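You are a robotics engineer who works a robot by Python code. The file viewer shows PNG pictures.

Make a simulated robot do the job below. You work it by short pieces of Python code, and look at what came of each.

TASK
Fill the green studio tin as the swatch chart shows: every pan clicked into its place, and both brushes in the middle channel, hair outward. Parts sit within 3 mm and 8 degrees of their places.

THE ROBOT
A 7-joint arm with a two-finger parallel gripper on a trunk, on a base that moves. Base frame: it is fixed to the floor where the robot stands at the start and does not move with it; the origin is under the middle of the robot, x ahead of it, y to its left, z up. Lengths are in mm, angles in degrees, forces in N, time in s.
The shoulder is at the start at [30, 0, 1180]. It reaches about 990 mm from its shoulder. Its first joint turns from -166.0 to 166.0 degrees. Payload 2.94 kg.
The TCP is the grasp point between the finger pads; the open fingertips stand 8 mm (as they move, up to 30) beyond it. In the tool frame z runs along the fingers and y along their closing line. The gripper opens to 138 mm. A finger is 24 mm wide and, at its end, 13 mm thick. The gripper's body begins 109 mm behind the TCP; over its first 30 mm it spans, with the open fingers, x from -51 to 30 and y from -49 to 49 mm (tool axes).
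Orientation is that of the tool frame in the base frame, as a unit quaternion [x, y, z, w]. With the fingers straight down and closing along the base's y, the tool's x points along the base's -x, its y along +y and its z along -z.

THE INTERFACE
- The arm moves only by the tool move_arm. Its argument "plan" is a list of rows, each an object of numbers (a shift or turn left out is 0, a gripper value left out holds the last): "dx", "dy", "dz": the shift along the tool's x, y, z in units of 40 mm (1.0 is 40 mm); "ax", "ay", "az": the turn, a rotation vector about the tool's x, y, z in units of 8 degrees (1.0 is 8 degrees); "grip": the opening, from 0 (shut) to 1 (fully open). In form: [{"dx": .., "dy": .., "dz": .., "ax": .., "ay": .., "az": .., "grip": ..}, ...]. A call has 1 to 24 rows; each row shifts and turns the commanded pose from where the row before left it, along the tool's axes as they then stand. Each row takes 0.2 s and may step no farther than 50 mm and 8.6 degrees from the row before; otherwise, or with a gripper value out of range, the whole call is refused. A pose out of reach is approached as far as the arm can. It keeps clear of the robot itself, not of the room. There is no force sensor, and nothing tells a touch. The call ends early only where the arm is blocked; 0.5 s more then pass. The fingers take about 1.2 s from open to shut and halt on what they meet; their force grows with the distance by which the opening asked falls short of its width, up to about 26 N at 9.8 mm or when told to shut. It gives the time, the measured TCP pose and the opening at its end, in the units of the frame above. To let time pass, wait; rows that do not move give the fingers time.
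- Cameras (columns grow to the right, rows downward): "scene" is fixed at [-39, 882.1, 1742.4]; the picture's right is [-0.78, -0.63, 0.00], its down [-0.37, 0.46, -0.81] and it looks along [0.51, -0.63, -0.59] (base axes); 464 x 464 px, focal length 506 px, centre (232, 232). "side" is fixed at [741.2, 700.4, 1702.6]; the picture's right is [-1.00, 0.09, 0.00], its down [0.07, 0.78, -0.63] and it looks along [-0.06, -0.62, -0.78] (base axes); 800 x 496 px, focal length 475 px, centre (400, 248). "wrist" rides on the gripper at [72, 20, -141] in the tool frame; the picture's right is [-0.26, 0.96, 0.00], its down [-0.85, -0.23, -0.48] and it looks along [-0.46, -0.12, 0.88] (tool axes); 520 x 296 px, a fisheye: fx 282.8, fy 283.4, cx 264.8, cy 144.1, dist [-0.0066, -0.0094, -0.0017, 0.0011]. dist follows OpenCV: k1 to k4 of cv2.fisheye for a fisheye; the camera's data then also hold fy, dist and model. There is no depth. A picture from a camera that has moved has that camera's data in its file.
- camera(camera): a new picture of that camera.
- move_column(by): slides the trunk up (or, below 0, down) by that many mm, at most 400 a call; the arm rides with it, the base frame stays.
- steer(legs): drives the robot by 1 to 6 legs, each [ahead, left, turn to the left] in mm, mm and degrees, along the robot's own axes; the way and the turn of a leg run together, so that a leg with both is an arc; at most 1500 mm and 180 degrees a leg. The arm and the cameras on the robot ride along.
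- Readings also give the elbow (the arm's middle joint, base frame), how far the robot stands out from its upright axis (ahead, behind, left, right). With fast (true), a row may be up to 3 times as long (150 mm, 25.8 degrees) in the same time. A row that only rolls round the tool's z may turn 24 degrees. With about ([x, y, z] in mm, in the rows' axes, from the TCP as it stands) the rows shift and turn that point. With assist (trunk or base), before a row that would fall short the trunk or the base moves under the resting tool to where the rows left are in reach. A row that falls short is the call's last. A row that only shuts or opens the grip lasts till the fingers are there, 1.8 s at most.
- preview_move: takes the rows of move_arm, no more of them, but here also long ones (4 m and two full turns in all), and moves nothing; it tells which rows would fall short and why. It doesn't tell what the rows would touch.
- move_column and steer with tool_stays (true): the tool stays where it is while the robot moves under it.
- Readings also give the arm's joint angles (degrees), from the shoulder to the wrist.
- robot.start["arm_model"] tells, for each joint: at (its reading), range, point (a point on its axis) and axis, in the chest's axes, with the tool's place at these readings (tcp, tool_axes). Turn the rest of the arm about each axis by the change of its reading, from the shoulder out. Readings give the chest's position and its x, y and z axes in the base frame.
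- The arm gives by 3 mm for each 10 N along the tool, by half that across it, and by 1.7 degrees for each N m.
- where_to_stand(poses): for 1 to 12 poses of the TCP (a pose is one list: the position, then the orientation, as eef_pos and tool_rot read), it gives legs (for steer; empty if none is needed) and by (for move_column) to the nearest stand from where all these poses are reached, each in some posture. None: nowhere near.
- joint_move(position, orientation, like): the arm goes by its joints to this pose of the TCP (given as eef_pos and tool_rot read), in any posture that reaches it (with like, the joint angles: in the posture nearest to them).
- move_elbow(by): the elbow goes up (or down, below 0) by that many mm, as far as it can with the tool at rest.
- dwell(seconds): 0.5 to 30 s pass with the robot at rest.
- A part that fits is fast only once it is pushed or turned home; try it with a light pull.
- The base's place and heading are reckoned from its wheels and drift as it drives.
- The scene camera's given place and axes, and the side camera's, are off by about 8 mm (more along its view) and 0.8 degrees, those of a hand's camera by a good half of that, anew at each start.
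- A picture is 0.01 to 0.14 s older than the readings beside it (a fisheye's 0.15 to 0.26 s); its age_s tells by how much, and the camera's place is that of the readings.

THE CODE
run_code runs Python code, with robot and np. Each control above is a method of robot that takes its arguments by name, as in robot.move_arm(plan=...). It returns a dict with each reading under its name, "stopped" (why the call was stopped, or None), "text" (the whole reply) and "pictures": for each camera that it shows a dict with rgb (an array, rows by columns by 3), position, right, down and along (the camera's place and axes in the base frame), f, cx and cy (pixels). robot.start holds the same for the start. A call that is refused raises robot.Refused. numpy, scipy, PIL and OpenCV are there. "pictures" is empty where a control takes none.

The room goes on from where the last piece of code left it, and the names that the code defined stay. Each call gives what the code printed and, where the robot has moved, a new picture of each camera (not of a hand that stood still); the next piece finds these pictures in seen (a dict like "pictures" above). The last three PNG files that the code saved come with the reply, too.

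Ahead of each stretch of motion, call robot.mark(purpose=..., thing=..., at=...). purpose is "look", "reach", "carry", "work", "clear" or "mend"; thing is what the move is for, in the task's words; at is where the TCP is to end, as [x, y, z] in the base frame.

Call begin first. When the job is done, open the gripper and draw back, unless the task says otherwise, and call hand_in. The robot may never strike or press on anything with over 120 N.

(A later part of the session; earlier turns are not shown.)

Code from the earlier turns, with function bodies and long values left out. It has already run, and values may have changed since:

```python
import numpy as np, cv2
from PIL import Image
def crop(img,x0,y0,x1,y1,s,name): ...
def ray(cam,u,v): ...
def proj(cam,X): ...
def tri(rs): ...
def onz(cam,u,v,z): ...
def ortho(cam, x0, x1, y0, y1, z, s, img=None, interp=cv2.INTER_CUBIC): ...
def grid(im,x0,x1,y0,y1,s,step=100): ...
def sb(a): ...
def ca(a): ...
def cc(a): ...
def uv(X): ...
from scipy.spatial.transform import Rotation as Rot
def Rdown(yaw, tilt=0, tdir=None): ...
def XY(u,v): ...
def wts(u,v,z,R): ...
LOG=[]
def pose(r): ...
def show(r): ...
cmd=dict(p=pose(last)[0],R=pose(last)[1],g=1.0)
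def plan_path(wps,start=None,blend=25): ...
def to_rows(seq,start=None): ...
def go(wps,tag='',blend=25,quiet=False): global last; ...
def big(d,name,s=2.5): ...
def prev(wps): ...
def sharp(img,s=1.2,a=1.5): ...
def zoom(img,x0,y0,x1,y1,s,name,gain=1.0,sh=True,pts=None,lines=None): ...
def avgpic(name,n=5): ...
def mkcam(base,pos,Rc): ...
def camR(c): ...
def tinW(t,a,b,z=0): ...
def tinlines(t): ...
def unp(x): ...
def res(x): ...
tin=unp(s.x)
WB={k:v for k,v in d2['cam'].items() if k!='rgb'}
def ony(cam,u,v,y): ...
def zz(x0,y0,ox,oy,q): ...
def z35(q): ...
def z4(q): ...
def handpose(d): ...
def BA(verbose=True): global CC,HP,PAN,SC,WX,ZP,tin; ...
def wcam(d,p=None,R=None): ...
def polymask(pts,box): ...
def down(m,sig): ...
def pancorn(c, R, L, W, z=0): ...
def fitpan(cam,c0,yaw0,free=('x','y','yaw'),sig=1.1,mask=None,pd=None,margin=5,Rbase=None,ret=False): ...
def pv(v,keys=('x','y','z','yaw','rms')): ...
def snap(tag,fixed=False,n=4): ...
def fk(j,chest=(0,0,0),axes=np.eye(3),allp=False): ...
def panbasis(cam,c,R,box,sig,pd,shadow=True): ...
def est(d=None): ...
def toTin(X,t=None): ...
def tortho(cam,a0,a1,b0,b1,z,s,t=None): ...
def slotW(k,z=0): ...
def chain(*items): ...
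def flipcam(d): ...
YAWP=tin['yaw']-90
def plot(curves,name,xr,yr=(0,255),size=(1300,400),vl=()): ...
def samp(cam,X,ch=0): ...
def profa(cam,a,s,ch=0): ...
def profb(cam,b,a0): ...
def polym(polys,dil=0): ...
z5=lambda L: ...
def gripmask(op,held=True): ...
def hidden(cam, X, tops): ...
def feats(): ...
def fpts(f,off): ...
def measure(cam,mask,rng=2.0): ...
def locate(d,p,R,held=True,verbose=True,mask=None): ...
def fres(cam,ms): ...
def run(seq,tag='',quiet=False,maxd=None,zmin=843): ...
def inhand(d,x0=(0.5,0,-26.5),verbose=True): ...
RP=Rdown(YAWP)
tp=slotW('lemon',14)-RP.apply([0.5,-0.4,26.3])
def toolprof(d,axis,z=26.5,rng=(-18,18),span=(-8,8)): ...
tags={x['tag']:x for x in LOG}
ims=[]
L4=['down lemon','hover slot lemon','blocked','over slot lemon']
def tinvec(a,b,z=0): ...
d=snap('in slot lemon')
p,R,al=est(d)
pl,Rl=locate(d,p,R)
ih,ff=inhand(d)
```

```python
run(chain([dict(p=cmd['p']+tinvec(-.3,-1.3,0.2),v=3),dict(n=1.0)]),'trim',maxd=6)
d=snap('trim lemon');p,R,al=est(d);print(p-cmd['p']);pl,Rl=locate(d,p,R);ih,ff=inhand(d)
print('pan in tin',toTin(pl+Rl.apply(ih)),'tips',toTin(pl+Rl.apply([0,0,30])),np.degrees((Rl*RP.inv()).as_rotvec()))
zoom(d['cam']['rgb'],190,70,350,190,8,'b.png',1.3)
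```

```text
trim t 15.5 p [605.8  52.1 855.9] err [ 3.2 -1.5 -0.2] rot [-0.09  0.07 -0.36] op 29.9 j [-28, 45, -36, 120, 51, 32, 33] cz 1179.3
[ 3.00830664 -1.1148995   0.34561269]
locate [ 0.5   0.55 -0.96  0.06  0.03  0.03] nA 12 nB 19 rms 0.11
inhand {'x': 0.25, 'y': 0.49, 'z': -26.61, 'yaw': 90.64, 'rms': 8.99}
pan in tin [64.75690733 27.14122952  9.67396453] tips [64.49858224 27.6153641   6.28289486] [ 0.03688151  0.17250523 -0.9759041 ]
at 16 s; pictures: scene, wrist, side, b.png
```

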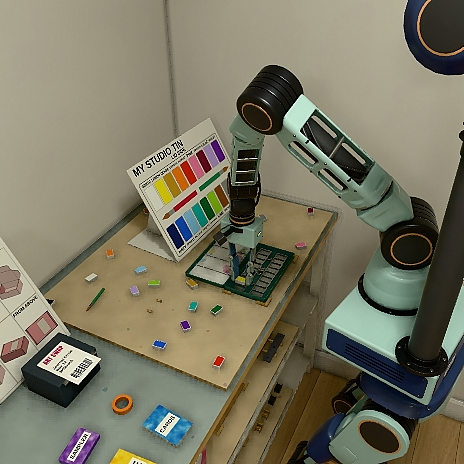

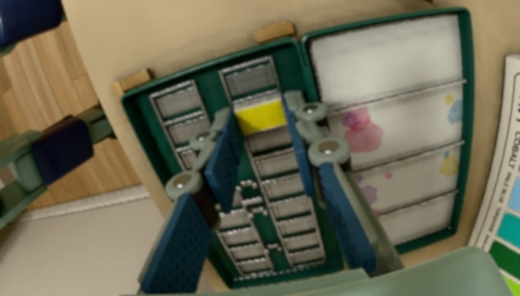

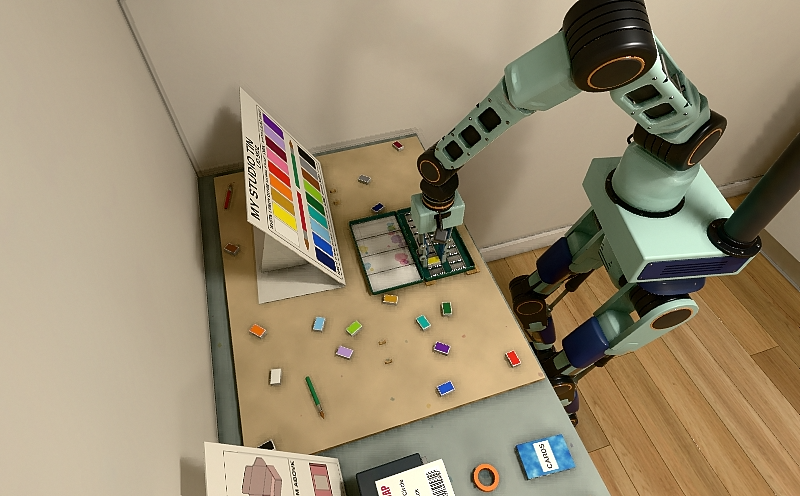

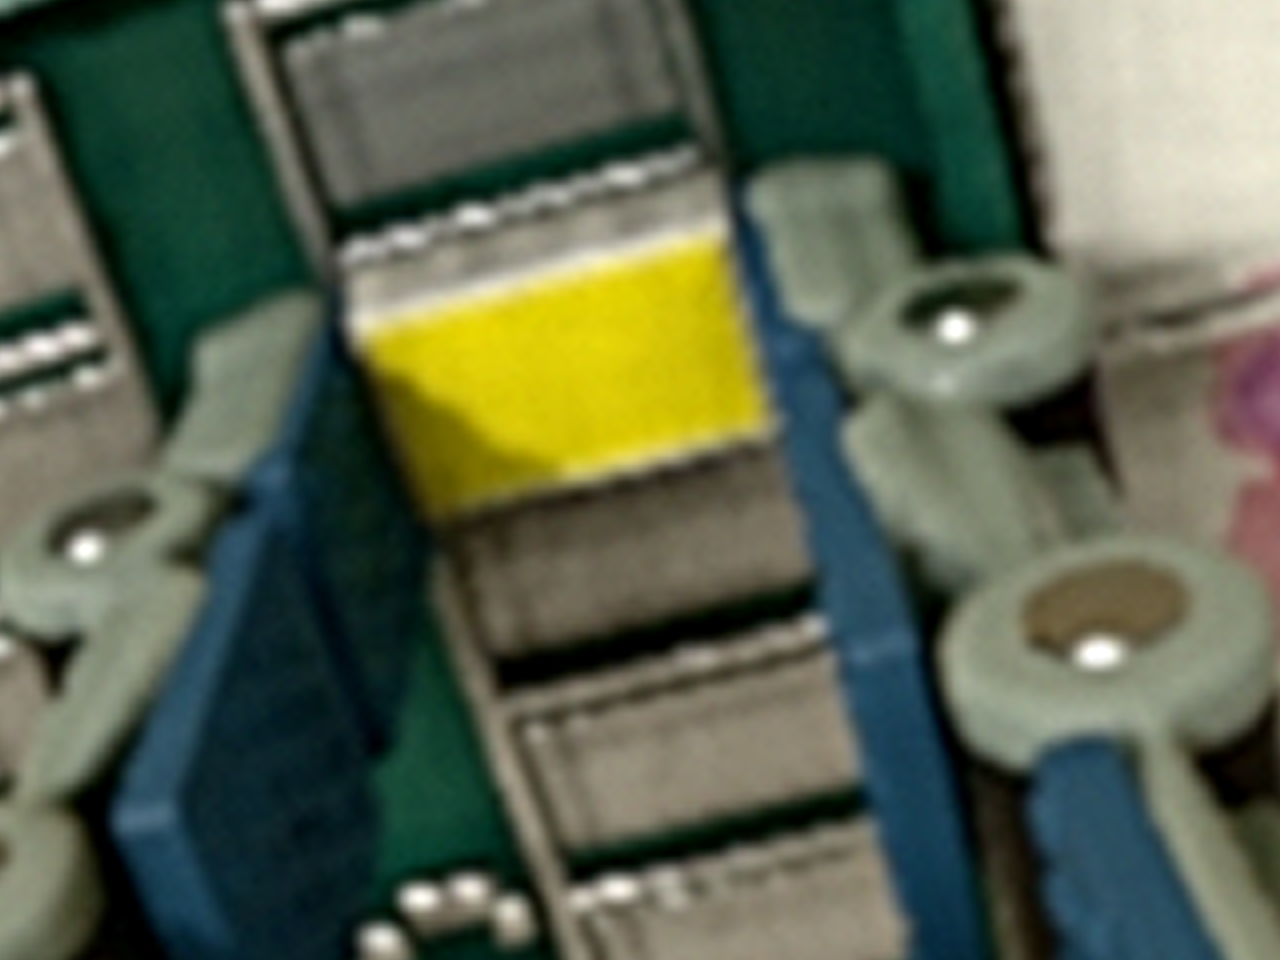

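```python
run(chain(36,[dict(n=2)]),'release',maxd=1)
d=snap('release lemon');p,R,al=est(d);print(p-cmd['p']);pl,Rl=locate(d,p,R);ih,ff=inhand(d,(0,0,-28))
print('pan in tin',toTin(pl+Rl.apply(ih)),'tips',toTin(pl+Rl.apply([0,0,30])),np.degrees((Rl*RP.inv()).as_rotvec()))
cl=wcam(d,pl,Rl)
zoom(d['cam']['rgb'],190,70,350,190,8,'b.png',1.3)
```

```text
release t 16.7 p [604.   53.1 857.5] err [ 1.4 -0.5  1.4] rot [-0.03  0.32 -0.36] op 35.8 j [-28, 45, -36, 120, 51, 32, 33] cz 1179.3
[ 1.15935997 -0.49123681  0.76724544]
locate [-0.19 -0.36 -0.99  0.02 -0.03  0.14] nA 12 nB 19 rms 0.13
inhand {'x': -1.63, 'y': -0.24, 'z': -33.51, 'yaw': 88.99, 'rms': 7.69}
pan in tin [63.10701315 25.20077182  3.16544686] tips [64.73755354 25.00849578  6.67465174] [-0.03819625  0.28695503 -0.91762974]
at 17 s; pictures: scene, wrist, side, b.png
```

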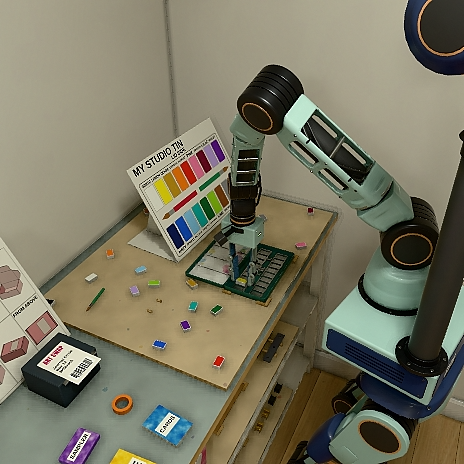

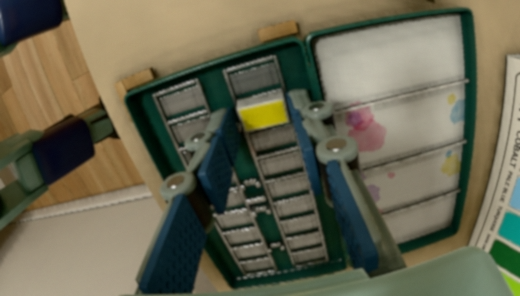

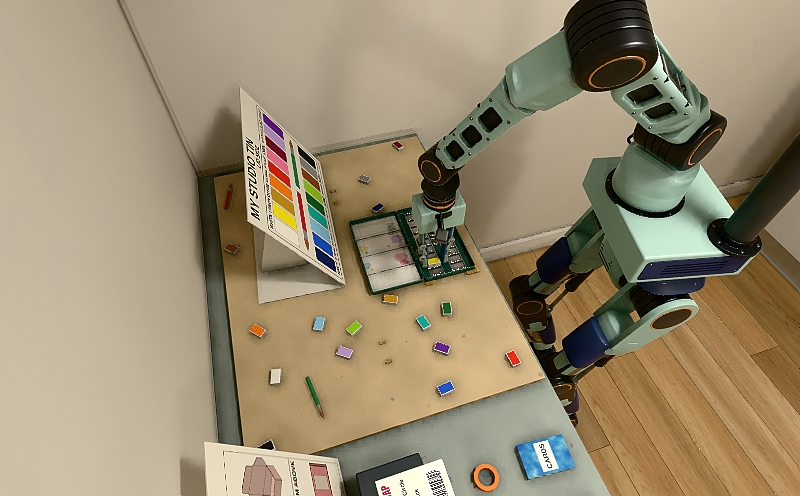

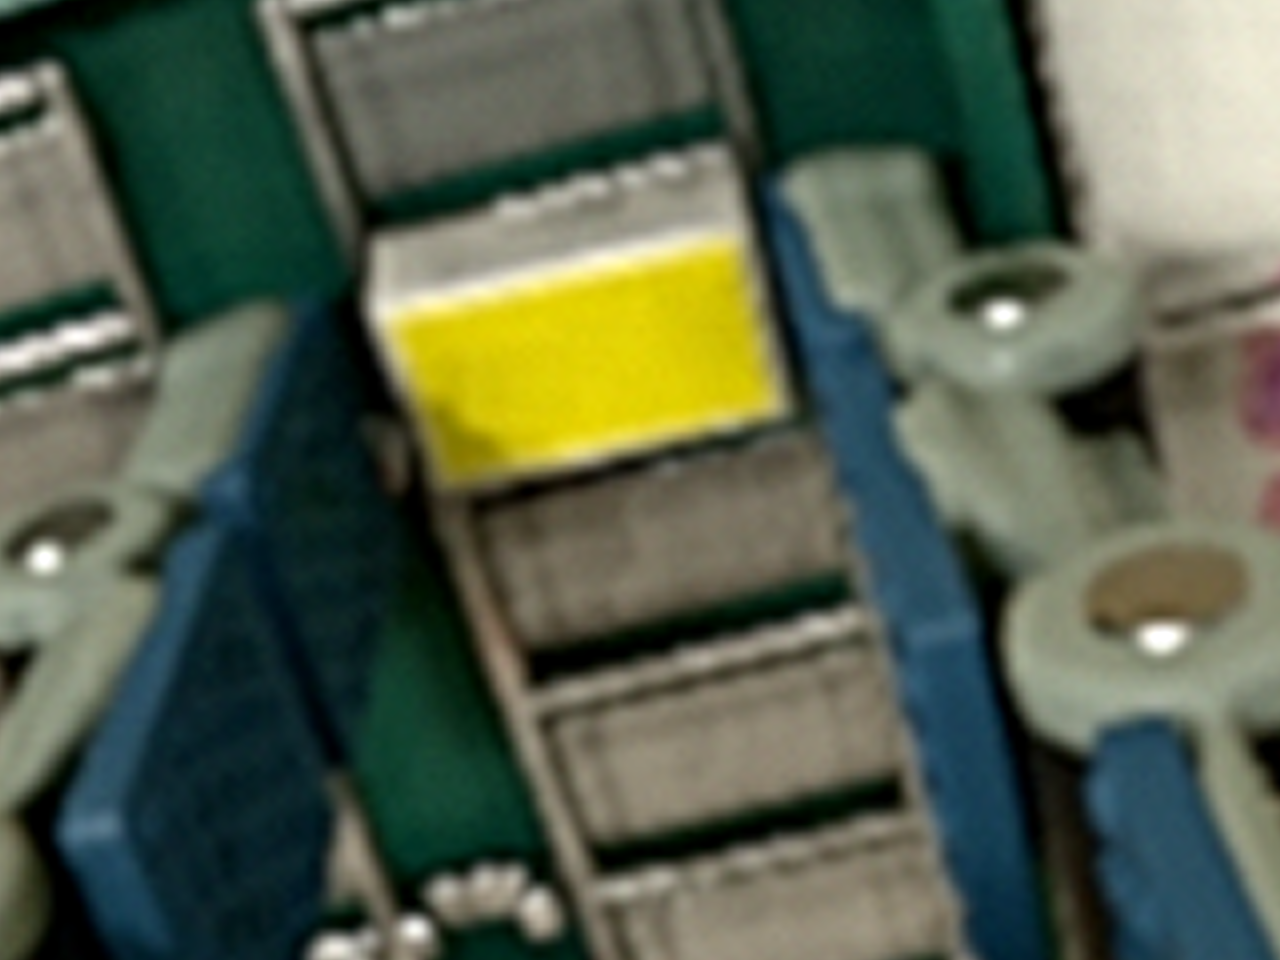

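```python
def tinprof(cam,axis,z,c0,span,rng=16):
    t=np.arange(-rng,rng,.1);T,O=np.meshgrid(t,np.linspace(*span,20))
    X=tinW(tin,c0[0]+T,c0[1]+O,z) if axis==0 else tinW(tin,c0[0]+O,c0[1]+T,z)
    return t,np.stack([samp(cam,X,ch).mean(0) for ch in range(3)],1)
c0=toTin(slotW('lemon'));ims=[]
for z in(0,8.5):
    prs=[tinprof(cl,0,z,c0,s) for s in((-11,-6),(-2,2),(6,11))]
    ims.append(plot([(t,p[:,2]) for t,p in prs],None,(-16,16),size=(1300,300),vl=[-10.95,10.95]))
t,pr=tinprof(cl,1,8.5,c0,(-4,4),20);ims.append(plot([(t,pr[:,2]),(t,pr[:,0])],None,(-20,20),size=(1300,300),vl=[-15,15]))
Image.fromarray(np.vstack(ims)).save('a.png')
print(toTin(cl['position'])-c0)
```

```text
[ 64.1263647   20.93941887 172.82985974]
at 17 s; pictures: a.png
```

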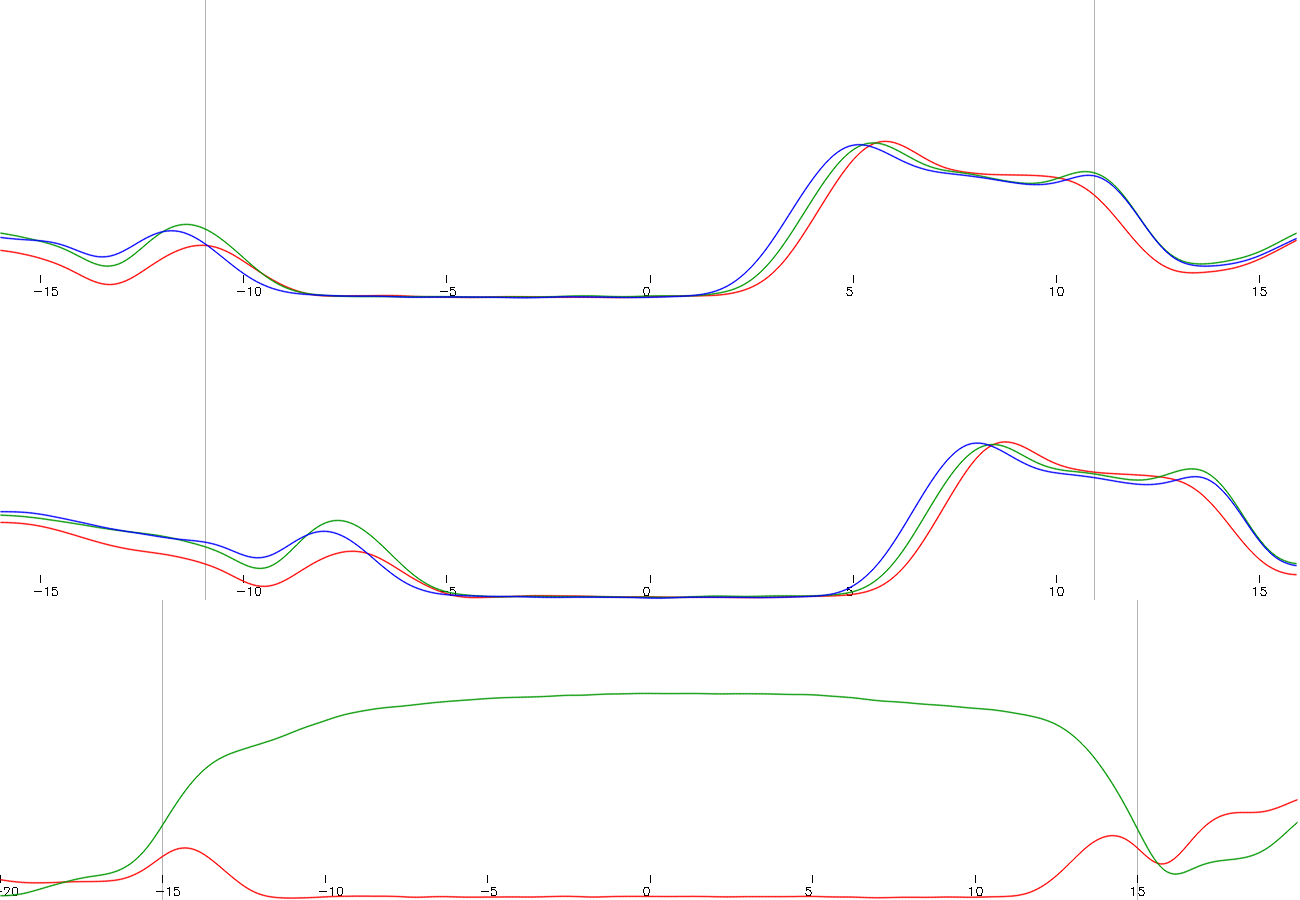

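```python
robot.mark(purpose='work',thing='lemon pan',at=slotW('lemon',33).tolist())
run(chain([dict(p=cmd['p']+tinvec(2.0,1.0,7),R=RP,v=8)],0,[dict(n=1)]),'shut above',maxd=10)
d=snap('shut above lemon');p,R,al=est(d);print(p-cmd['p']);pl,Rl=locate(d,p,R,mask=gripmask(29.9)|gripmask(0)|gripmask(15))
print('tcp',toTin(pl),np.degrees((Rl*RP.inv()).as_rotvec()))
zoom(d['cam']['rgb'],190,70,350,190,8,'b.png',1.3,pts=proj(mkcam(WB,*WX),[[11.6,0,28],[11.6,-13,28],[11.6,13,28]]))
```

```text
shut above t 17.6 p [605.7  53.9 861.8] err [ 2.5 -1.8 -1.3] rot [-0.04  0.32 -0.01] op 29.9 j [-29, 44, -36, 120, 50, 32, 33] cz 1179.3
[ 1.76977716 -1.47293461 -1.65132262]
locate [-0.19  0.05 -0.45  0.03 -0.06  0.03] nA 6 nB 15 rms 0.21
tcp [66.03568448 26.63066913 41.80086542] [-0.01946009  0.23987135  0.01846711]
at 18 s; pictures: scene, wrist, side, b.png
```

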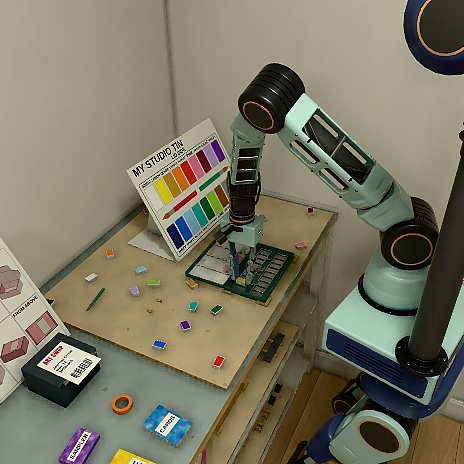

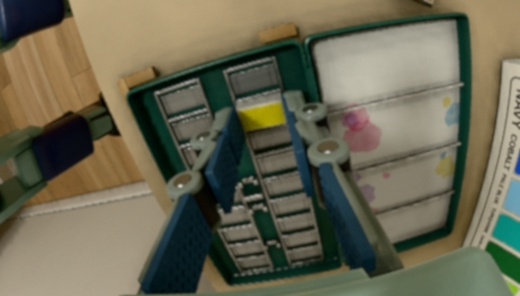

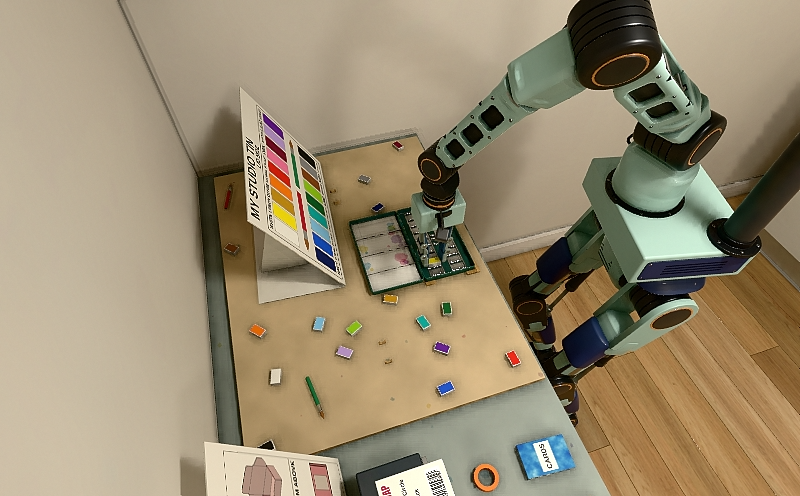

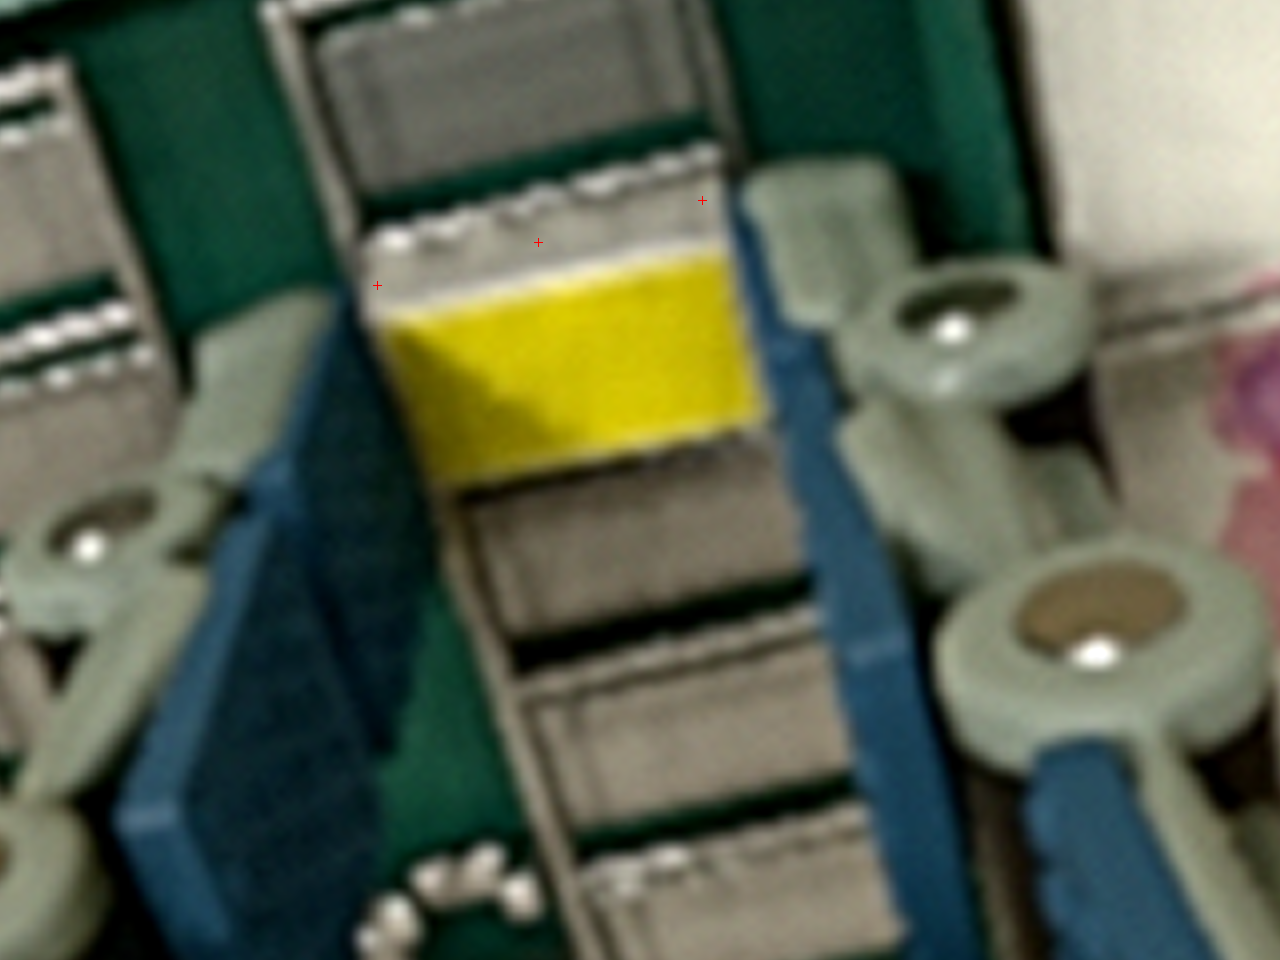

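```python
pl,Rl=locate(d,p,R);cl=wcam(d,pl,Rl);ims=[]
prs=[tinprof(cl,0,0,c0,s) for s in((-11,-6),(-2,2),(6,11))]
ims.append(plot([(t,p_[:,2]) for t,p_ in prs],None,(-16,16),size=(1300,300),vl=[-10.95,10.95]))
t,pr=tinprof(cl,1,8.5,c0,(-4,4),20);ims.append(plot([(t,pr[:,2]),(t,pr[:,0])],None,(-20,20),size=(1300,300),vl=[-15,15]))
Image.fromarray(np.vstack(ims)).save('a.png')
print(toTin(cl['position'])-c0,toTin(pl)-c0)
sd=avgpic('side',4);sc=avgpic('scene',4)
Image.fromarray(np.hstack([zoom(sd['rgb'],415,240,455,280,14,None,1.3,sh=False),zoom(sc['rgb'],220,255,260,295,14,None,1.3,sh=False)])).save('b.png')
```

```text
locate [-0.22  0.07 -0.71  0.02 -0.01  0.09] nA 12 nB 20 rms 0.15
[ 65.80453076  21.25565611 177.7114329 ] [ 0.39645495  0.61344087 41.54000898]
at 18 s; pictures: a.png, b.png
```

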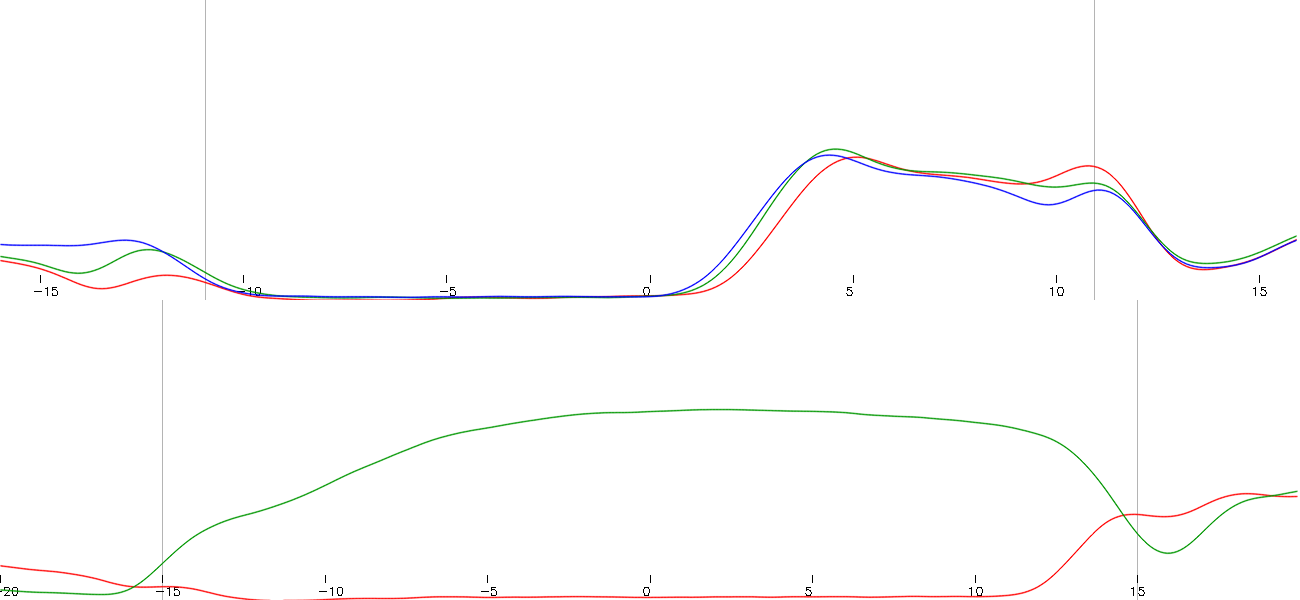

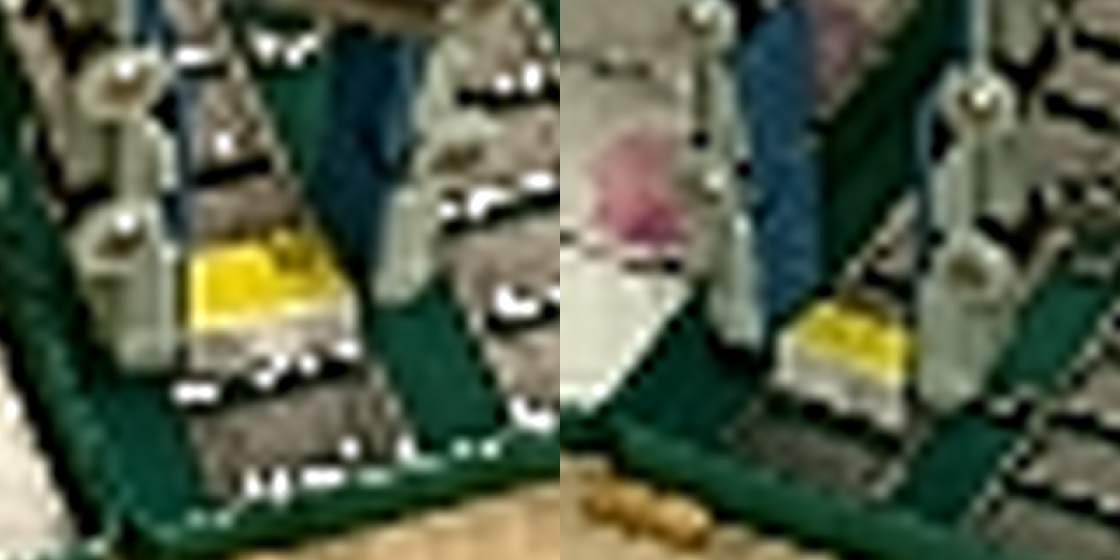

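```python
robot.mark(purpose='mend',thing='lemon pan',at=slotW('lemon',37).tolist())
p0=cmd['p'].copy();R1=Rot.from_euler('z',2.0,degrees=True)*cmd['R']
run(chain([dict(p=p0+tinvec(-2.3,-.4,-1),R=R1,op=25,v=3),dict(p=p0+tinvec(-2.3,-.4,-4.6),v=3),dict(n=1.5)]),'lower again',maxd=7)
d=snap('lower again');p,R,al=est(d);pl,Rl=locate(d,p,R);cl=wcam(d,pl,Rl);print(toTin(pl)-c0)
prs=[tinprof(cl,0,0,c0,s) for s in((-11,-6),(-2,2),(6,11))]
ims=[plot([(t,p_[:,2]) for t,p_ in prs],None,(-16,16),size=(1300,300),vl=[-10.95,10.95])]
t,pr=tinprof(cl,1,8.5,c0,(-4,4),20);ims.append(plot([(t,pr[:,2]),(t,pr[:,0])],None,(-20,20),size=(1300,300),vl=[-15,15]))
Image.fromarray(np.vstack(ims)).save('a.png')
zoom(d['cam']['rgb'],190,70,350,190,8,'b.png',1.3)
```

```text
lower again t 18.5 p [605.8  52.2 858.6] err [ 2.5 -1.2  0.1] rot [-0.11  0.23 -0.13] op 29.9 j [-28, 44, -36, 120, 50, 32, 31] cz 1179.4
locate [-0.34 -0.13 -0.41  0.02  0.01  0.12] nA 12 nB 20 rms 0.15
[-1.29147027  0.47979683 39.37199189]
at 19 s; pictures: scene, wrist, side, a.png, b.png
```

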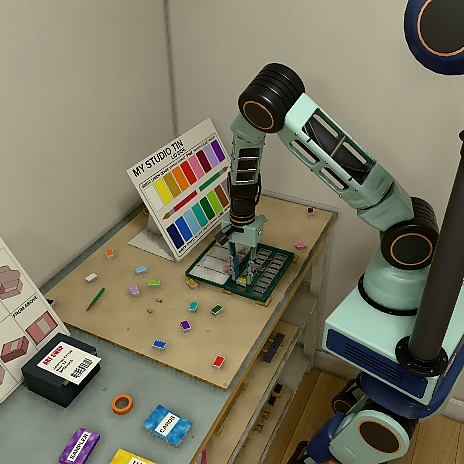

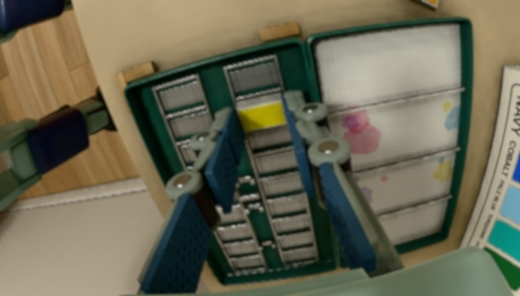

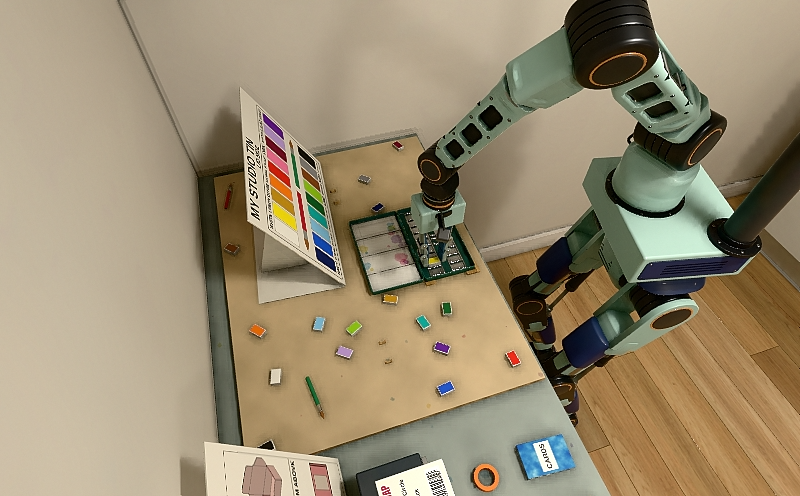

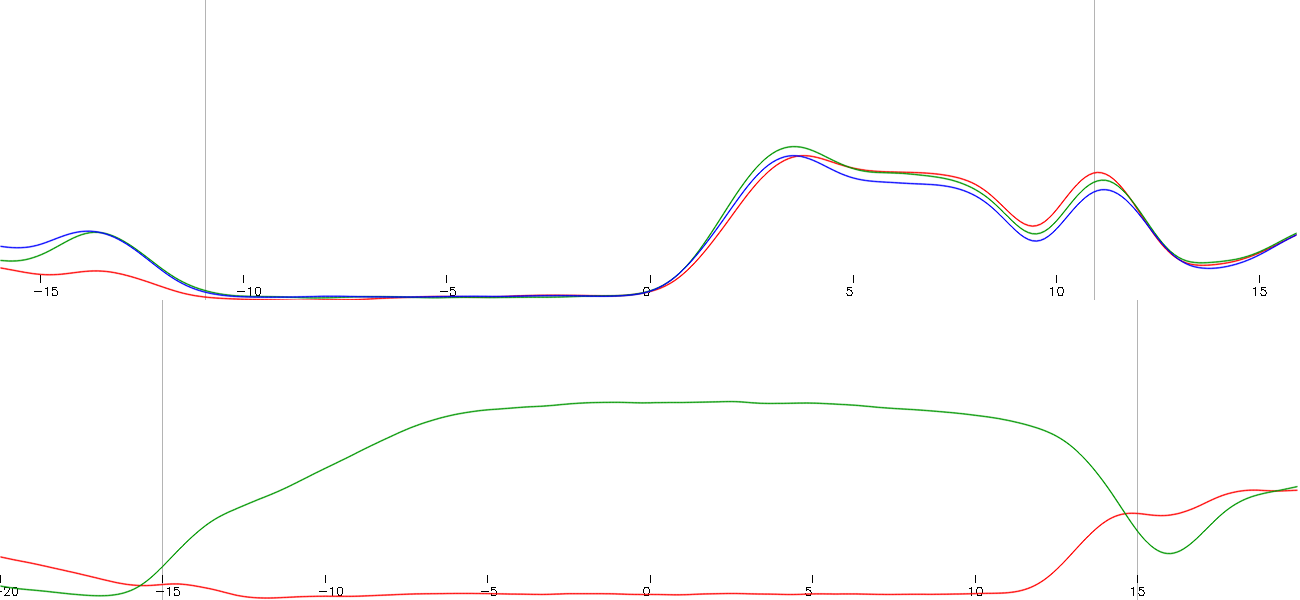

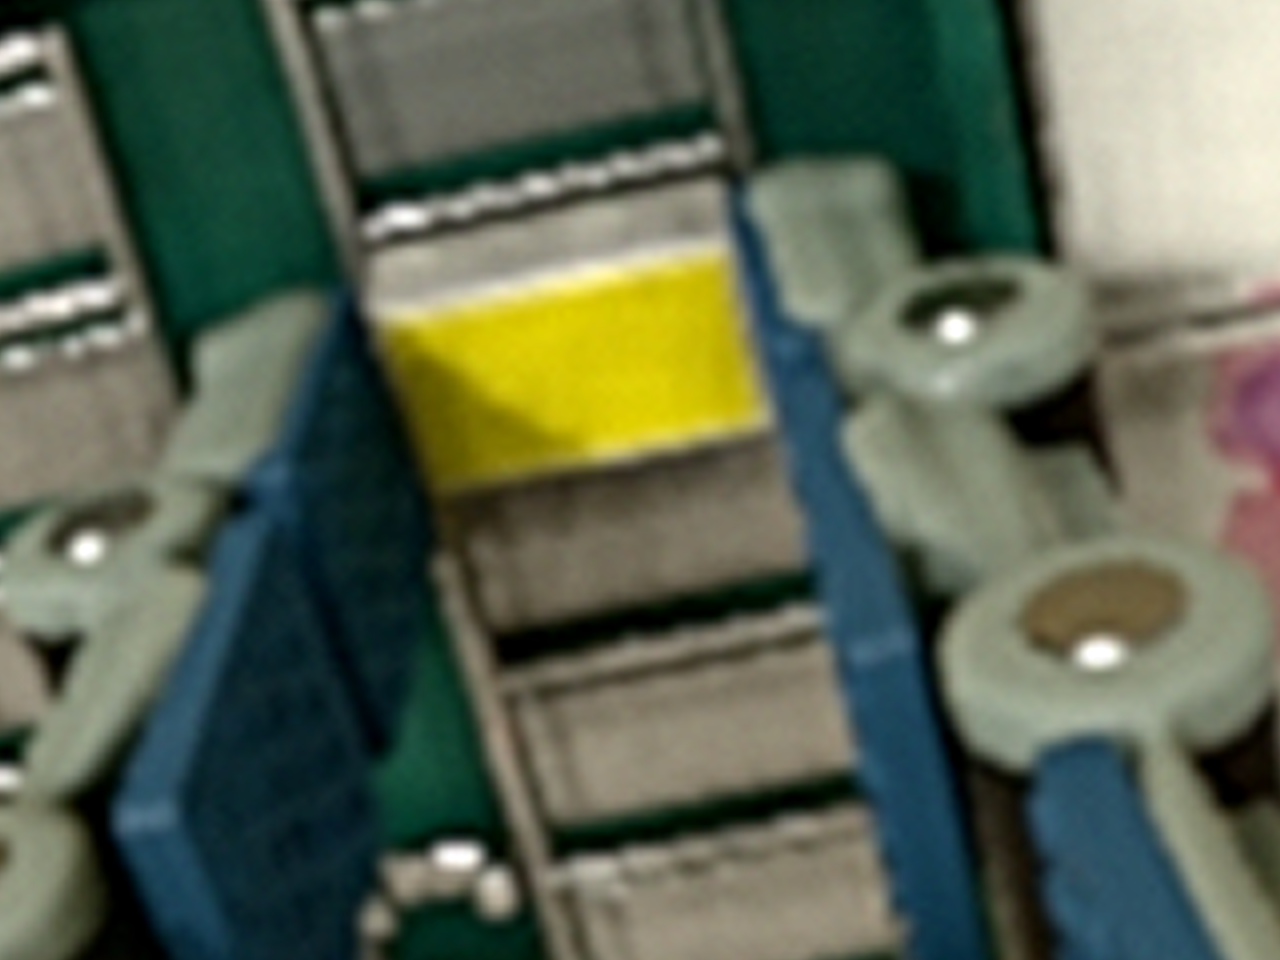

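```python
robot.mark(purpose='work',thing='lemon pan',at=slotW('lemon',43).tolist())
run(chain(36,[dict(n=1),dict(p=cmd['p']+tinvec(1.3,-.3,5),R=RP,v=6),dict(n=1.5)]),'release',maxd=8)
d=snap('release lemon 2');p,R,al=est(d);pl,Rl=locate(d,p,R);cl=wcam(d,pl,Rl);print(toTin(pl)-c0)
def slotprof(cl,k,name='a.png',z=7.5):
    c0=toTin(slotW(k));prs=[tinprof(cl,0,z,c0,s) for s in((-11,-6),(-2,2),(6,11))]
    ims=[plot([(t,p_[:,2]) for t,p_ in prs],None,(-16,16),size=(1300,300),vl=[-8.8,8.8])]
    t,pr=tinprof(cl,1,z,c0,(-4,4),20);ims.append(plot([(t,pr[:,2]),(t,pr[:,0])],None,(-20,20),size=(1300,300),vl=[-14.3,14.3]))
    Image.fromarray(np.vstack(ims)).save(name)
slotprof(cl,'lemon')
zoom(d['cam']['rgb'],190,70,350,190,8,'b.png',1.3)
```

```text
release t 20.1 p [603.8  52.8 862.1] err [ 1.1 -1.8 -1.4] rot [-0.02  0.16 -0.01] op 36.2 j [-29, 44, -36, 120, 50, 32, 33] cz 1179.3
locate [-0.01  0.77 -1.44  0.02  0.02  0.13] nA 12 nB 19 rms 0.11
[ 0.07059774 -0.03571452 41.67427617]
at 20 s; pictures: scene, wrist, side, a.png, b.png
```

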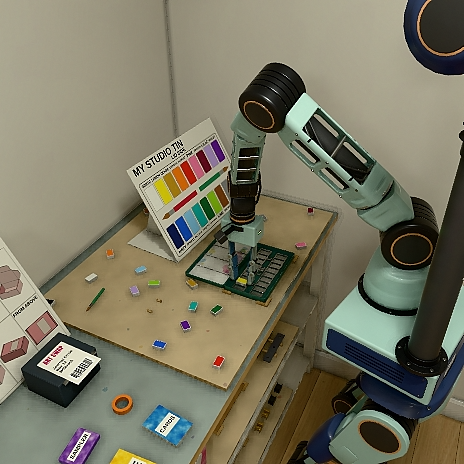

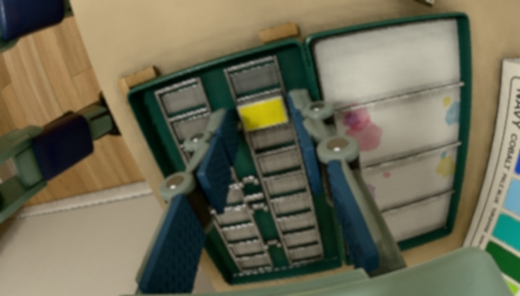

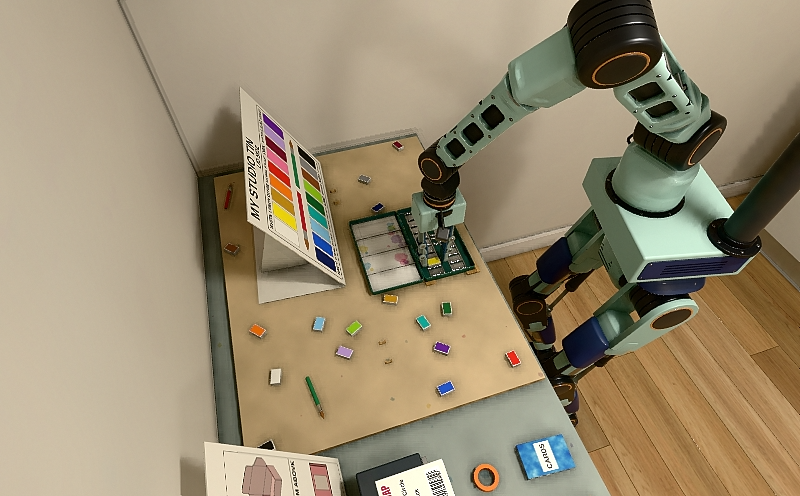

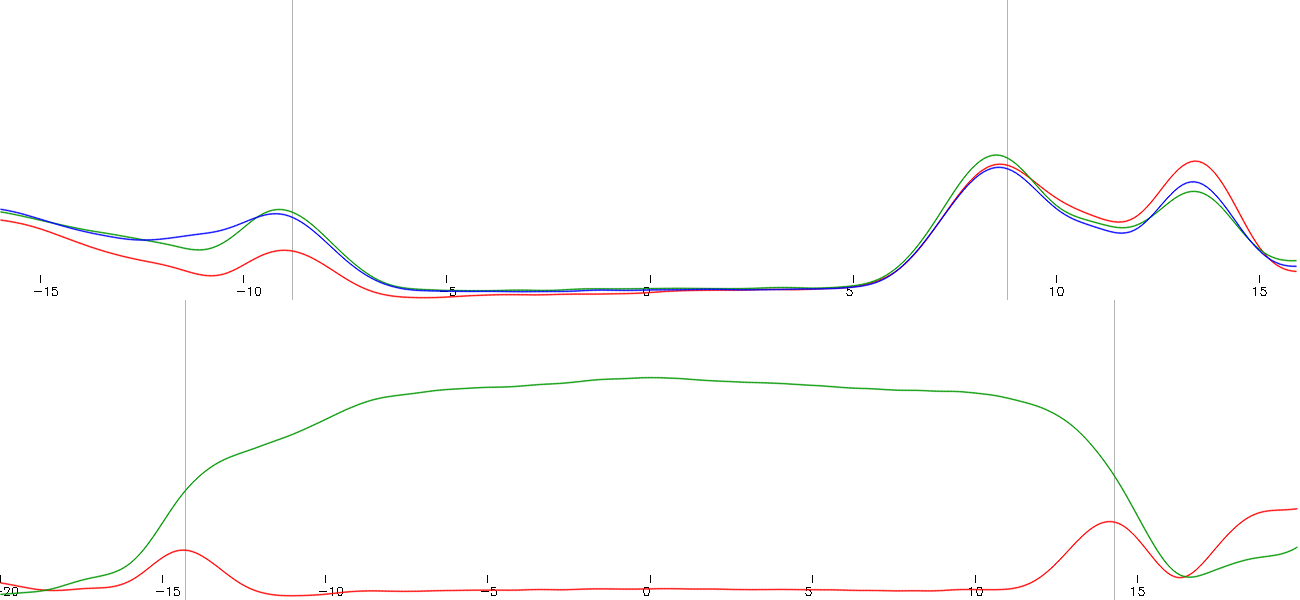

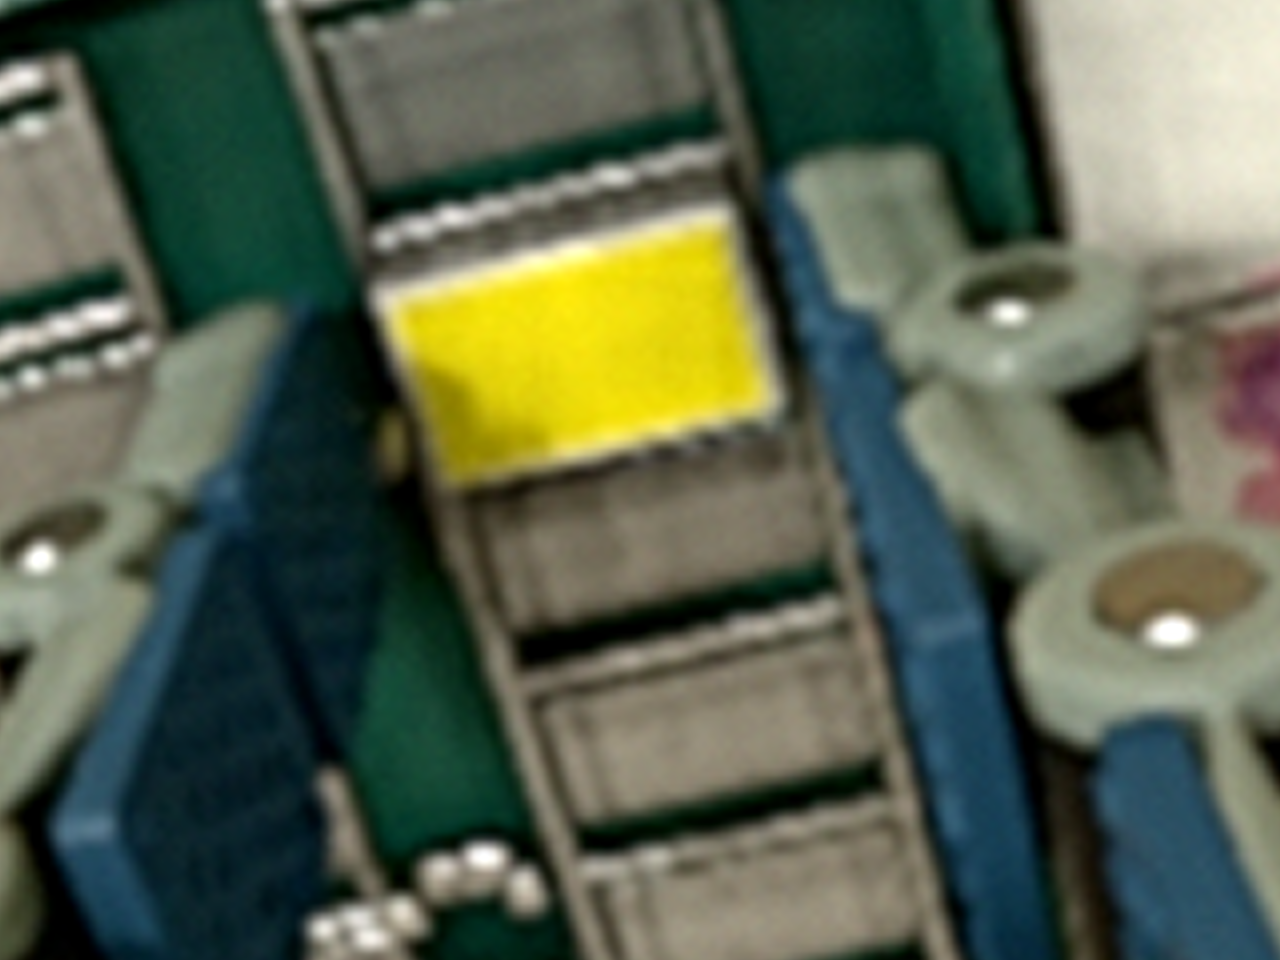

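```python
p0=cmd['p'].copy()
run(chain(0,[dict(p=p0+[0,0,-13],v=4.5),dict(n=1.5)]),'press',maxd=15)
d=snap('press lemon');p,R,al=est(d);pl,Rl=locate(d,p,R,mask=gripmask(29.9)|gripmask(0)|gripmask(15));print(toTin(pl)-c0,p-cmd['p'])
zoom(d['cam']['rgb'],190,70,350,190,8,'b.png',1.3,pts=proj(mkcam(WB,*WX),[[11.6,0,28],[11.6,-13,28],[11.6,13,28]]))
```

```text
press t 21.9 p [604.4  53.3 856.4] err [ 1.7 -1.3  5.9] rot [ 0.07  0.09 -0.01] op 0.0 j [-28, 45, -35, 120, 51, 32, 32] cz 1178.6
locate [-0.69 -0.47 -0.44  0.03 -0.06  0.04] nA 6 nB 14 rms 0.29
[-0.20257189  0.31027757 36.04260909] [ 2.54859819 -0.44995079  5.18332836]
at 22 s; pictures: scene, wrist, side, b.png
```

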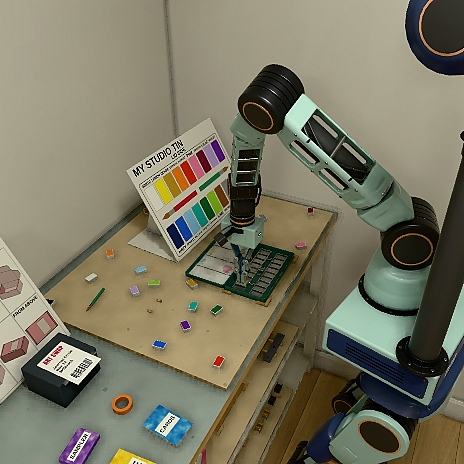

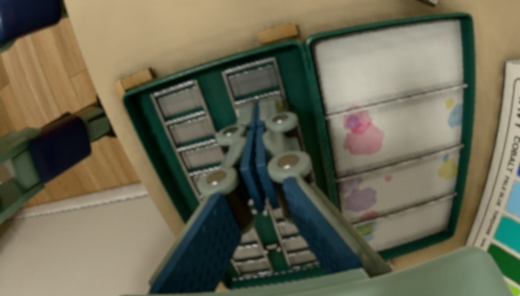

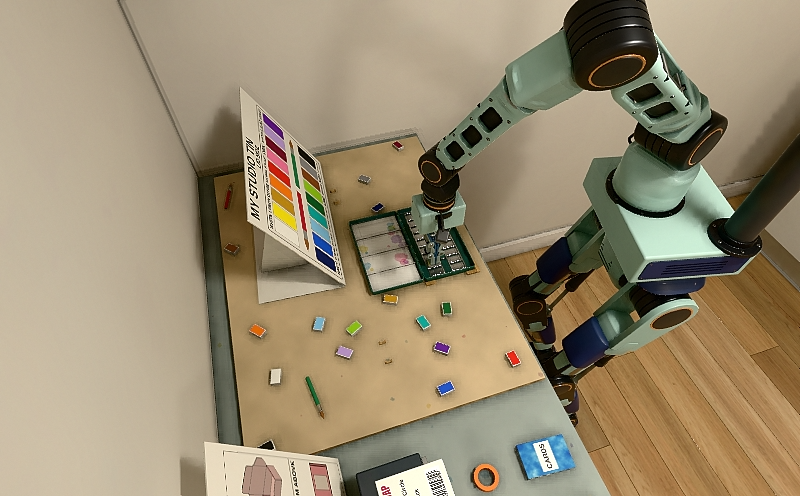

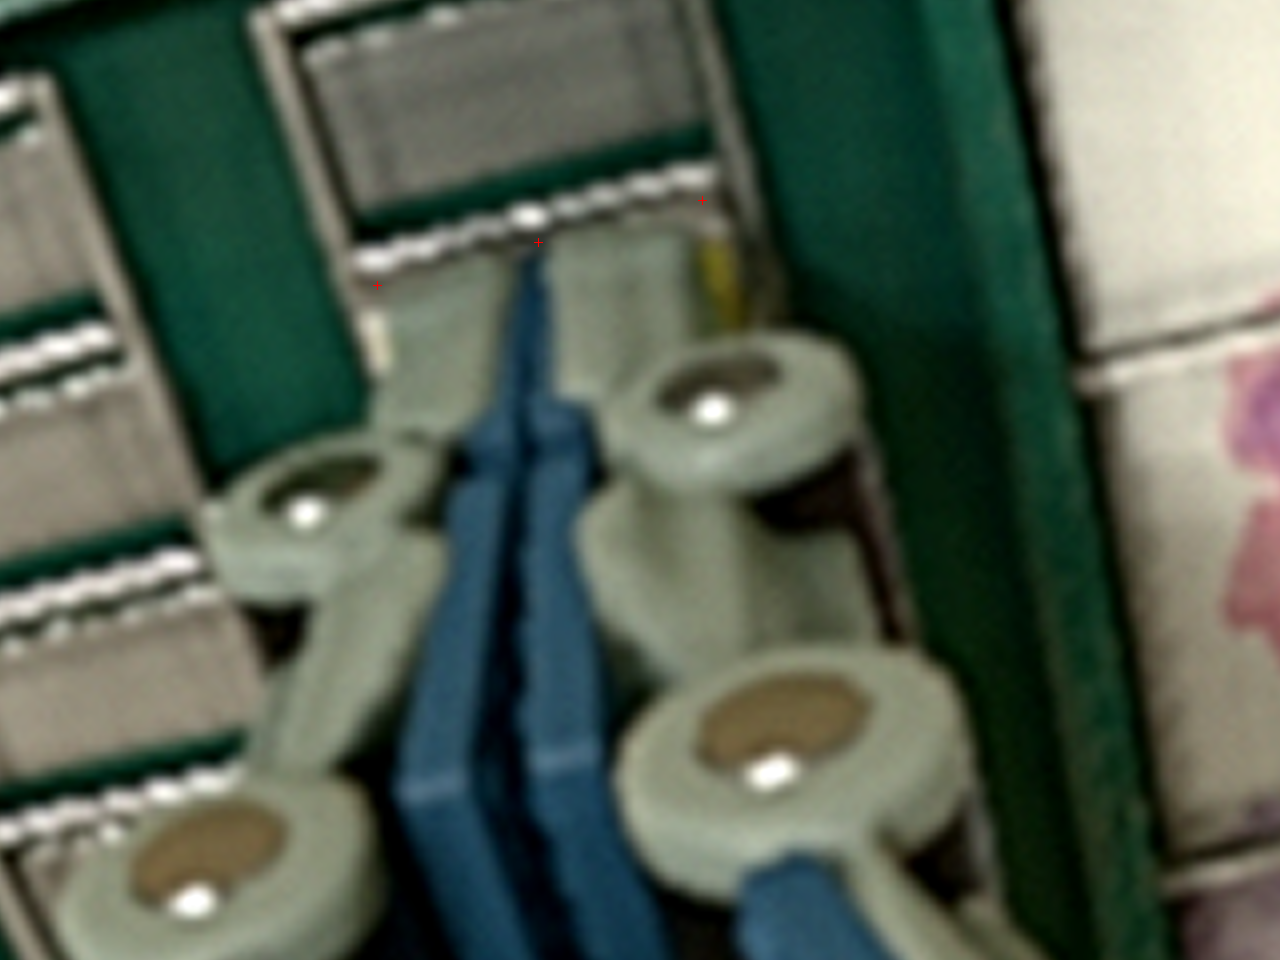

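```python
robot.mark(purpose='clear',thing='lemon pan',at=slotW('lemon',46).tolist())
run(chain([dict(p=p0+[0,0,4],v=12),dict(n=.7),dict(op=38,n=1),dict(n=2)]),'lift',maxd=20)
d=snap('pressed lemon');p,R,al=est(d);pl,Rl=locate(d,p,R);cl=wcam(d,pl,Rl);print(toTin(pl)-c0)
slotprof(cl,'lemon')
zoom(d['cam']['rgb'],190,70,350,190,8,'b.png',1.3)
```

```text
lift t 23.4 p [603.9  54.5 864.7] err [ 1.2 -0.1 -2.8] rot [-0.02  0.16 -0.01] op 38.0 j [-29, 44, -37, 120, 50, 33, 34] cz 1178.2
locate [-0.35 -0.74  0.02 -0.02  0.05  0.13] nA 12 nB 19 rms 0.13
[ 0.75038035  0.15402965 46.04262042]
at 23 s; pictures: scene, wrist, side, a.png, b.png
```

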